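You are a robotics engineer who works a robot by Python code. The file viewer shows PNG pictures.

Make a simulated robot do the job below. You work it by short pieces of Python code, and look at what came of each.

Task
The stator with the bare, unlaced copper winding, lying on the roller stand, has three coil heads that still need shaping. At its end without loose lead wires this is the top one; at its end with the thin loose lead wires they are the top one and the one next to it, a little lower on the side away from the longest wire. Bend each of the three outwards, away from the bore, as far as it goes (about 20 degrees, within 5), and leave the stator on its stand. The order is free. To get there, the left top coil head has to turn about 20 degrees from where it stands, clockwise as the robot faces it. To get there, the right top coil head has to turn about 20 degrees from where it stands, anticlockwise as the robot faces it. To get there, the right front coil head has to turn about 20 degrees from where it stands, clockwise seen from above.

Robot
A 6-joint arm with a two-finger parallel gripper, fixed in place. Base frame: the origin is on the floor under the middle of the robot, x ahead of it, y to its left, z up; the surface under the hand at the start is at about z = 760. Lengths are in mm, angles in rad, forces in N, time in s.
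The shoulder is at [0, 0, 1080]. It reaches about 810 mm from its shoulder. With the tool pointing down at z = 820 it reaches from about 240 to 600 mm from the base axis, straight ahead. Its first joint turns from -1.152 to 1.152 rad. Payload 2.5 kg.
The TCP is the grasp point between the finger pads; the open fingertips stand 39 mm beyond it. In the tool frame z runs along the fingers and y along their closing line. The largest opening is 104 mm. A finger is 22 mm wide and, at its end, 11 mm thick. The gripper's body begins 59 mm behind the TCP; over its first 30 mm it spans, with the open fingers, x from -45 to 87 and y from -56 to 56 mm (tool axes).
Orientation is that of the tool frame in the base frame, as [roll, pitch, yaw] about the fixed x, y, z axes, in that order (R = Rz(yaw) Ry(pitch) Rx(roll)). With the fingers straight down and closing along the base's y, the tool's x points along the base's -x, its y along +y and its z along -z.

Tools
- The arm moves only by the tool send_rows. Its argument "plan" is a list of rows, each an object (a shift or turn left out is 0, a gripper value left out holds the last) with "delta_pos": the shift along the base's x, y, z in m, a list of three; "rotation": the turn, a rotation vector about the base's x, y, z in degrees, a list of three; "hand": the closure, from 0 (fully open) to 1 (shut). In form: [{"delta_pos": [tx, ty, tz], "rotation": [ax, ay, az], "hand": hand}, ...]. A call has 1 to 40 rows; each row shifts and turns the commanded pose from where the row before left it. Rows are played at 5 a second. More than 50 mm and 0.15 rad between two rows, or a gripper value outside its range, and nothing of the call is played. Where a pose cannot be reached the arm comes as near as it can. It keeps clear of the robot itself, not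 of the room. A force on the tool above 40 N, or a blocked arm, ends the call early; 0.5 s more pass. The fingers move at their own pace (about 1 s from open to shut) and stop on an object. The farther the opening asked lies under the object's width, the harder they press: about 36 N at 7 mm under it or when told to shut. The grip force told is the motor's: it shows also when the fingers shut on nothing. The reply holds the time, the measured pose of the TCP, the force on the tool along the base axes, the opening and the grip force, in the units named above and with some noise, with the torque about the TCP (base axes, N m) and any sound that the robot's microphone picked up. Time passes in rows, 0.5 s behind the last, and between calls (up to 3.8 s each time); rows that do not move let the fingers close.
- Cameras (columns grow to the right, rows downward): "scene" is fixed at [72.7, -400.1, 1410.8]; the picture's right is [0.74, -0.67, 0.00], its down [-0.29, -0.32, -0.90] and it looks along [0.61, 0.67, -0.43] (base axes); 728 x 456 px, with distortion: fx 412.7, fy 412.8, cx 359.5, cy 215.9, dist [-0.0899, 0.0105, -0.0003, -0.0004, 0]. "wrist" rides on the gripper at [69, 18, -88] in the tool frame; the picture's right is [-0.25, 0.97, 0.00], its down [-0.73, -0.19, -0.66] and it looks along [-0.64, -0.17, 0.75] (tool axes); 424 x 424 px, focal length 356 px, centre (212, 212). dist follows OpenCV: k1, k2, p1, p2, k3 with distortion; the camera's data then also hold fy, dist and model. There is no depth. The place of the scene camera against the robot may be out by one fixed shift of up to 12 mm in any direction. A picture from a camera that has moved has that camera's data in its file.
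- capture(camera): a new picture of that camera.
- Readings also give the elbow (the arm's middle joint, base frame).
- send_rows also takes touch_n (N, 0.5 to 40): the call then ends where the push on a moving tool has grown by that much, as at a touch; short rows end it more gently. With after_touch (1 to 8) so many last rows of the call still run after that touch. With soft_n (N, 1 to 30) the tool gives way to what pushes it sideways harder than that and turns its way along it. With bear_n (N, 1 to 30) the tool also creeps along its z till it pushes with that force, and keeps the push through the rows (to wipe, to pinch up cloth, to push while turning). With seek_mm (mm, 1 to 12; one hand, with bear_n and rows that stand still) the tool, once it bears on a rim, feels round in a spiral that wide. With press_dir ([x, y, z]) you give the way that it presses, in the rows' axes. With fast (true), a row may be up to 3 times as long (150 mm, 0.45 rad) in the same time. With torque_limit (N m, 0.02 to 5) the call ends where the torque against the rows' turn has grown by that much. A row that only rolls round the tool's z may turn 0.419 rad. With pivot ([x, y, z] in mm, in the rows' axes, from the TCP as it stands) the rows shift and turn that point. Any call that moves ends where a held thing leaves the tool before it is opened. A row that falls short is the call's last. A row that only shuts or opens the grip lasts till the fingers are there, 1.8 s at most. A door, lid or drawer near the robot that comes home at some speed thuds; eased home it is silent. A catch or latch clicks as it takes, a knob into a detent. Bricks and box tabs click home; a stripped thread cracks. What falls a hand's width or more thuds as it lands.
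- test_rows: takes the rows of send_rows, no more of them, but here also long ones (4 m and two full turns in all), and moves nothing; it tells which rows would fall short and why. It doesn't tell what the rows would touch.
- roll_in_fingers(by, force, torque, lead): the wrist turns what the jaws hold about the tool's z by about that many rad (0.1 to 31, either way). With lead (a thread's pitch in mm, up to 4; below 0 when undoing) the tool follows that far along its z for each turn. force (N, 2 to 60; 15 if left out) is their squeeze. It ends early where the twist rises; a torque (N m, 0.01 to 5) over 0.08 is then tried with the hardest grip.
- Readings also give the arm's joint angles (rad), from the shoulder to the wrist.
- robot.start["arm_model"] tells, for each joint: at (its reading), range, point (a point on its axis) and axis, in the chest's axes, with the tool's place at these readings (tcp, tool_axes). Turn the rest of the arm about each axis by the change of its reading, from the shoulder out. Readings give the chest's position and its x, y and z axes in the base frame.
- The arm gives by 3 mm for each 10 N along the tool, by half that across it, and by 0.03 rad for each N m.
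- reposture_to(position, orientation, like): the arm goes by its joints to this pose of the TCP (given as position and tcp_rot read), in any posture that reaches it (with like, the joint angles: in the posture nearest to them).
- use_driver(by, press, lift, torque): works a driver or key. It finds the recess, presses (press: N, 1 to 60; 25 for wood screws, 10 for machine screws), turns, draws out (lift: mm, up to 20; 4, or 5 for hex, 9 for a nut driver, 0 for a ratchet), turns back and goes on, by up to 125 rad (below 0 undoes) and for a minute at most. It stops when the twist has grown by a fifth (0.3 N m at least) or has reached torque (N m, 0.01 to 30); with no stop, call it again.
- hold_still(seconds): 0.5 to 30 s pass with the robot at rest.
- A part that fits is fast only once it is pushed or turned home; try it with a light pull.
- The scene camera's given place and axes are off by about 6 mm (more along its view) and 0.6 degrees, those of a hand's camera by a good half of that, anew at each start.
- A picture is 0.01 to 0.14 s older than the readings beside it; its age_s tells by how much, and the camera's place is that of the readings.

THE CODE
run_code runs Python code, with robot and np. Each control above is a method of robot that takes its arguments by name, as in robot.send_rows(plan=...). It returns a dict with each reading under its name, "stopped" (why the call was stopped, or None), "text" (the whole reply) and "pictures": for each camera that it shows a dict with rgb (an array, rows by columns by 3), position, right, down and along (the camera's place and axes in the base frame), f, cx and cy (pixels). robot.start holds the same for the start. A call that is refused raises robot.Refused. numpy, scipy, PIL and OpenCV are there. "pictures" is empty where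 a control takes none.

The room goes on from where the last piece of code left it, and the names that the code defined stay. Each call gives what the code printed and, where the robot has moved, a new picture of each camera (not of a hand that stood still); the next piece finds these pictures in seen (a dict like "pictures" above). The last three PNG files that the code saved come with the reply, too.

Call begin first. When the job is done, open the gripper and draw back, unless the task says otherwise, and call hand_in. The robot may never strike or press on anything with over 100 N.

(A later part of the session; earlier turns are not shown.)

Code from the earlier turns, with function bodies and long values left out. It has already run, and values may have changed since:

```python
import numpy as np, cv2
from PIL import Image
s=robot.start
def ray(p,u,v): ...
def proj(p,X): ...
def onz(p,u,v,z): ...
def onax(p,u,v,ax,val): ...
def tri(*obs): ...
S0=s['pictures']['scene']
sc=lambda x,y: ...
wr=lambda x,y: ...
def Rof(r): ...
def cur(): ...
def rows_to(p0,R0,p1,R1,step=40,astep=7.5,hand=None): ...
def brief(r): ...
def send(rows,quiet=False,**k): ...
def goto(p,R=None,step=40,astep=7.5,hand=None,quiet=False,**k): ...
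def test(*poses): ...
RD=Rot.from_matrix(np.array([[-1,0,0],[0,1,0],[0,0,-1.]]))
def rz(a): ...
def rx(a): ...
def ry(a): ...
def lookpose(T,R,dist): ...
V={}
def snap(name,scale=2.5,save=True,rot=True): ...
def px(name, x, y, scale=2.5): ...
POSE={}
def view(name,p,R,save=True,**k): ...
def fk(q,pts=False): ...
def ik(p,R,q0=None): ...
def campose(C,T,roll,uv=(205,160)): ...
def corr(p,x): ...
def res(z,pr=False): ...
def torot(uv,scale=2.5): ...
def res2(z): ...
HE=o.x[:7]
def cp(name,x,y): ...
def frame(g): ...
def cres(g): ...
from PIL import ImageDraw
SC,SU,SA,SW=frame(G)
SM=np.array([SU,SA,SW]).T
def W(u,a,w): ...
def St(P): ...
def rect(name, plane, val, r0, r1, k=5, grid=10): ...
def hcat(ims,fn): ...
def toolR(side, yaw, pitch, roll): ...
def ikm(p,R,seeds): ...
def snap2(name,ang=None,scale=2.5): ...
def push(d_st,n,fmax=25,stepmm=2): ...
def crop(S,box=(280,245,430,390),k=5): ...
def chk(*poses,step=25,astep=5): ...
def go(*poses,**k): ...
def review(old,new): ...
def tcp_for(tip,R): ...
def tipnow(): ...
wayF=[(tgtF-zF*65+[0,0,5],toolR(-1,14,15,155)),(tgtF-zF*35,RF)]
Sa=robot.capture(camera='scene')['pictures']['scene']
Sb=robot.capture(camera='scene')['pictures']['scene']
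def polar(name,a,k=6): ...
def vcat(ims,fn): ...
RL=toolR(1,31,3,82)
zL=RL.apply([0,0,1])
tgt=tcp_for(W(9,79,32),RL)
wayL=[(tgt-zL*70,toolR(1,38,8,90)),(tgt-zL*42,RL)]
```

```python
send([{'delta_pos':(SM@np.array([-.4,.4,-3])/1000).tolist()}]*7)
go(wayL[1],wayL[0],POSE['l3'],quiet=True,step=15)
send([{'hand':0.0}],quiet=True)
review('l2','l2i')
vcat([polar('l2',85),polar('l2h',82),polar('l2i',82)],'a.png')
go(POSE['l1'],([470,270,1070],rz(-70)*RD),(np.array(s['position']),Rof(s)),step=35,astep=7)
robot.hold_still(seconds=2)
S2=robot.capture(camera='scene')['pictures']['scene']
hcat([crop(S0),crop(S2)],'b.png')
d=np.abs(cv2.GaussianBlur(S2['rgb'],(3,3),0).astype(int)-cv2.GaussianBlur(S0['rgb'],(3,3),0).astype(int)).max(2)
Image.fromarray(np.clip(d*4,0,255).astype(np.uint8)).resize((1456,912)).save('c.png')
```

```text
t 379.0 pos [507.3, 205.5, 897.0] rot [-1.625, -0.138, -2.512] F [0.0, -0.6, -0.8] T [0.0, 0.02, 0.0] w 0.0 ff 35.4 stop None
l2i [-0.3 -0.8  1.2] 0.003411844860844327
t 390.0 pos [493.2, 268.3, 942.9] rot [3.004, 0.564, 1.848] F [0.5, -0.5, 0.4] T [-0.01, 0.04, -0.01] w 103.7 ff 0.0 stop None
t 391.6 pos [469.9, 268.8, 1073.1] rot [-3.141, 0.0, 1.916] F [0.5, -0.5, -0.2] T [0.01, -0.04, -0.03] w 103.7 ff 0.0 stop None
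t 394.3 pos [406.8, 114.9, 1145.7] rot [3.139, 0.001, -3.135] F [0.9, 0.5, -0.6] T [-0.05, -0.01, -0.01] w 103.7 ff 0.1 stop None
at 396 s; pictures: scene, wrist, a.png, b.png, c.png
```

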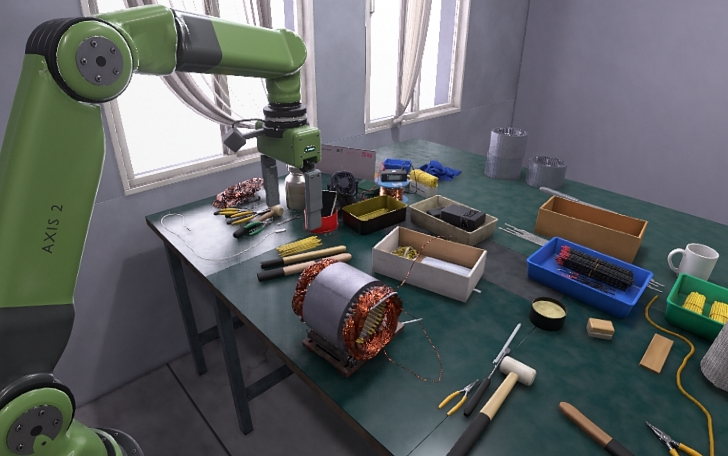

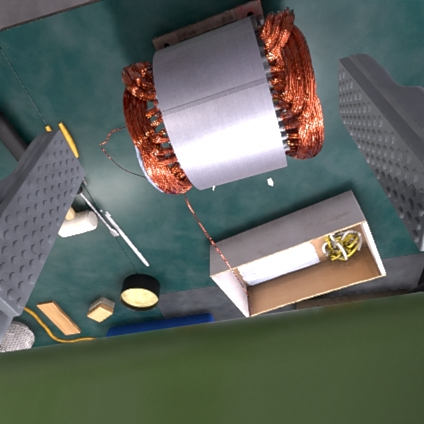

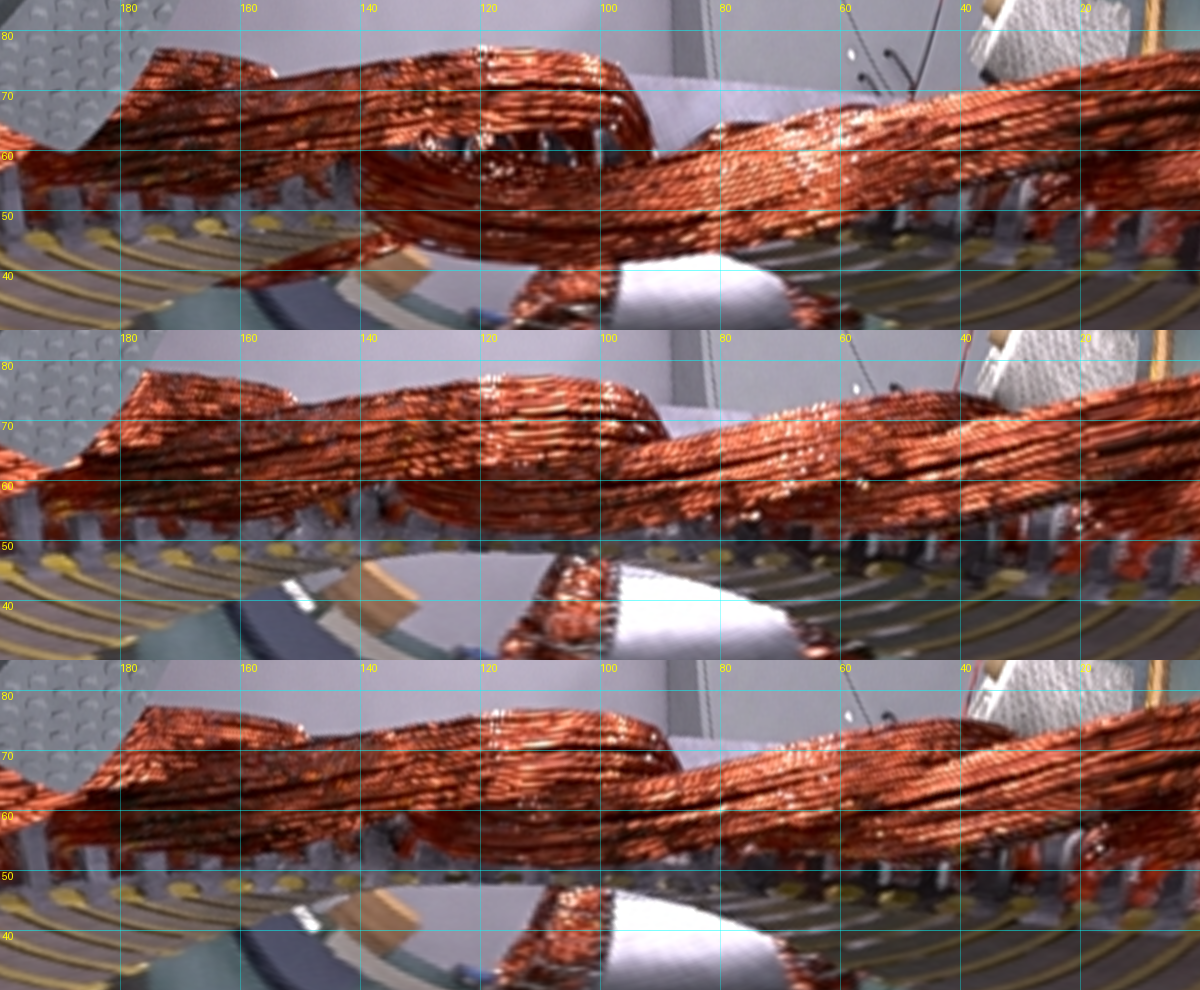

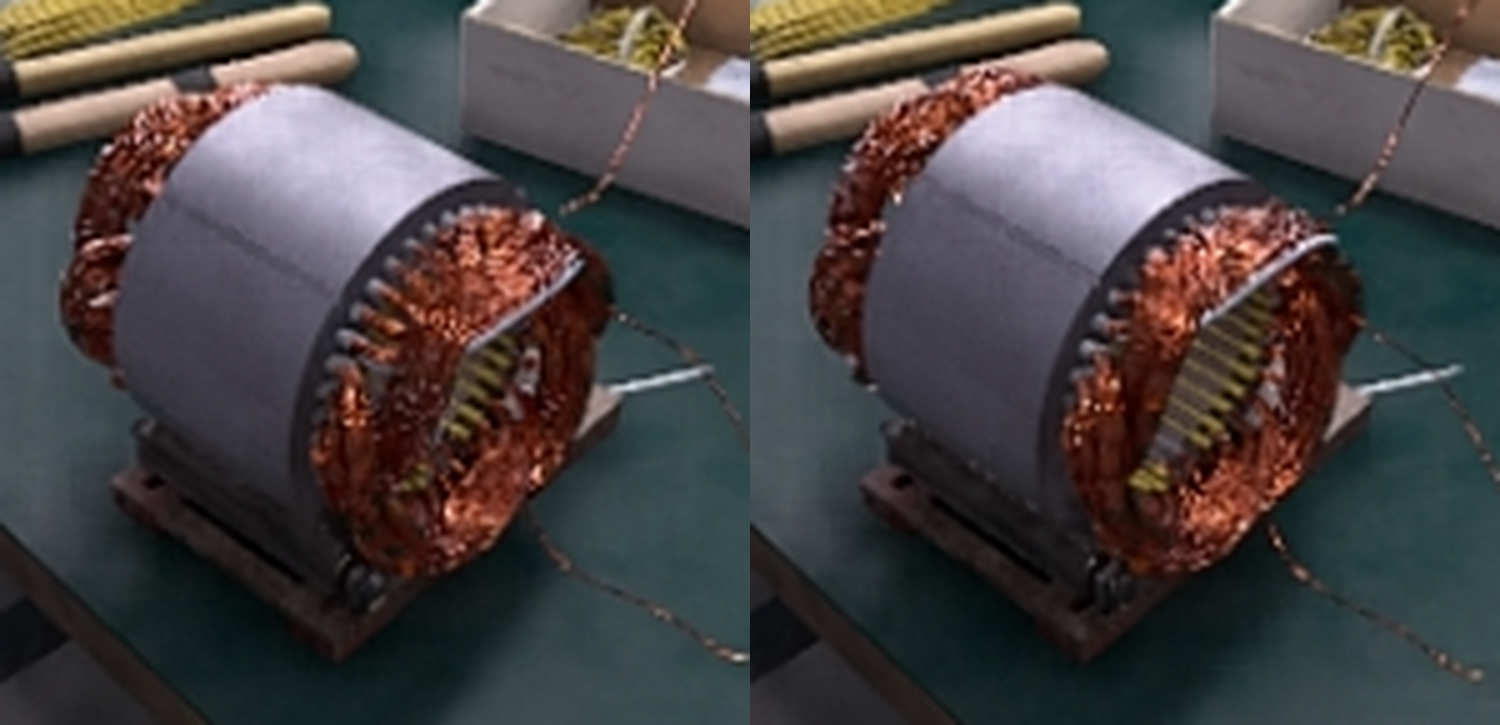

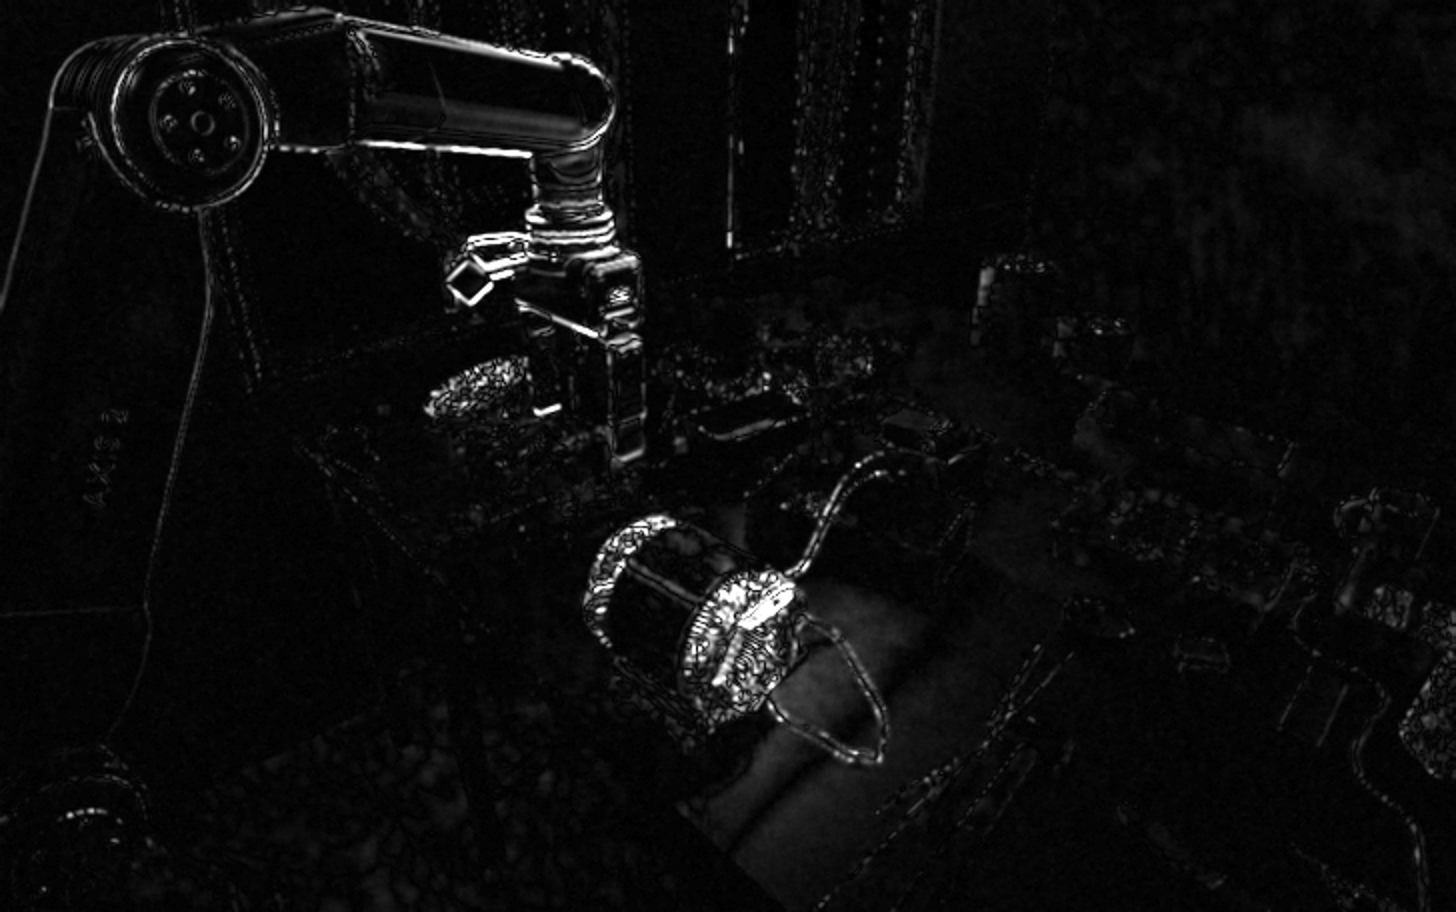

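Request:
hand_in()

```text
Handed in.
```

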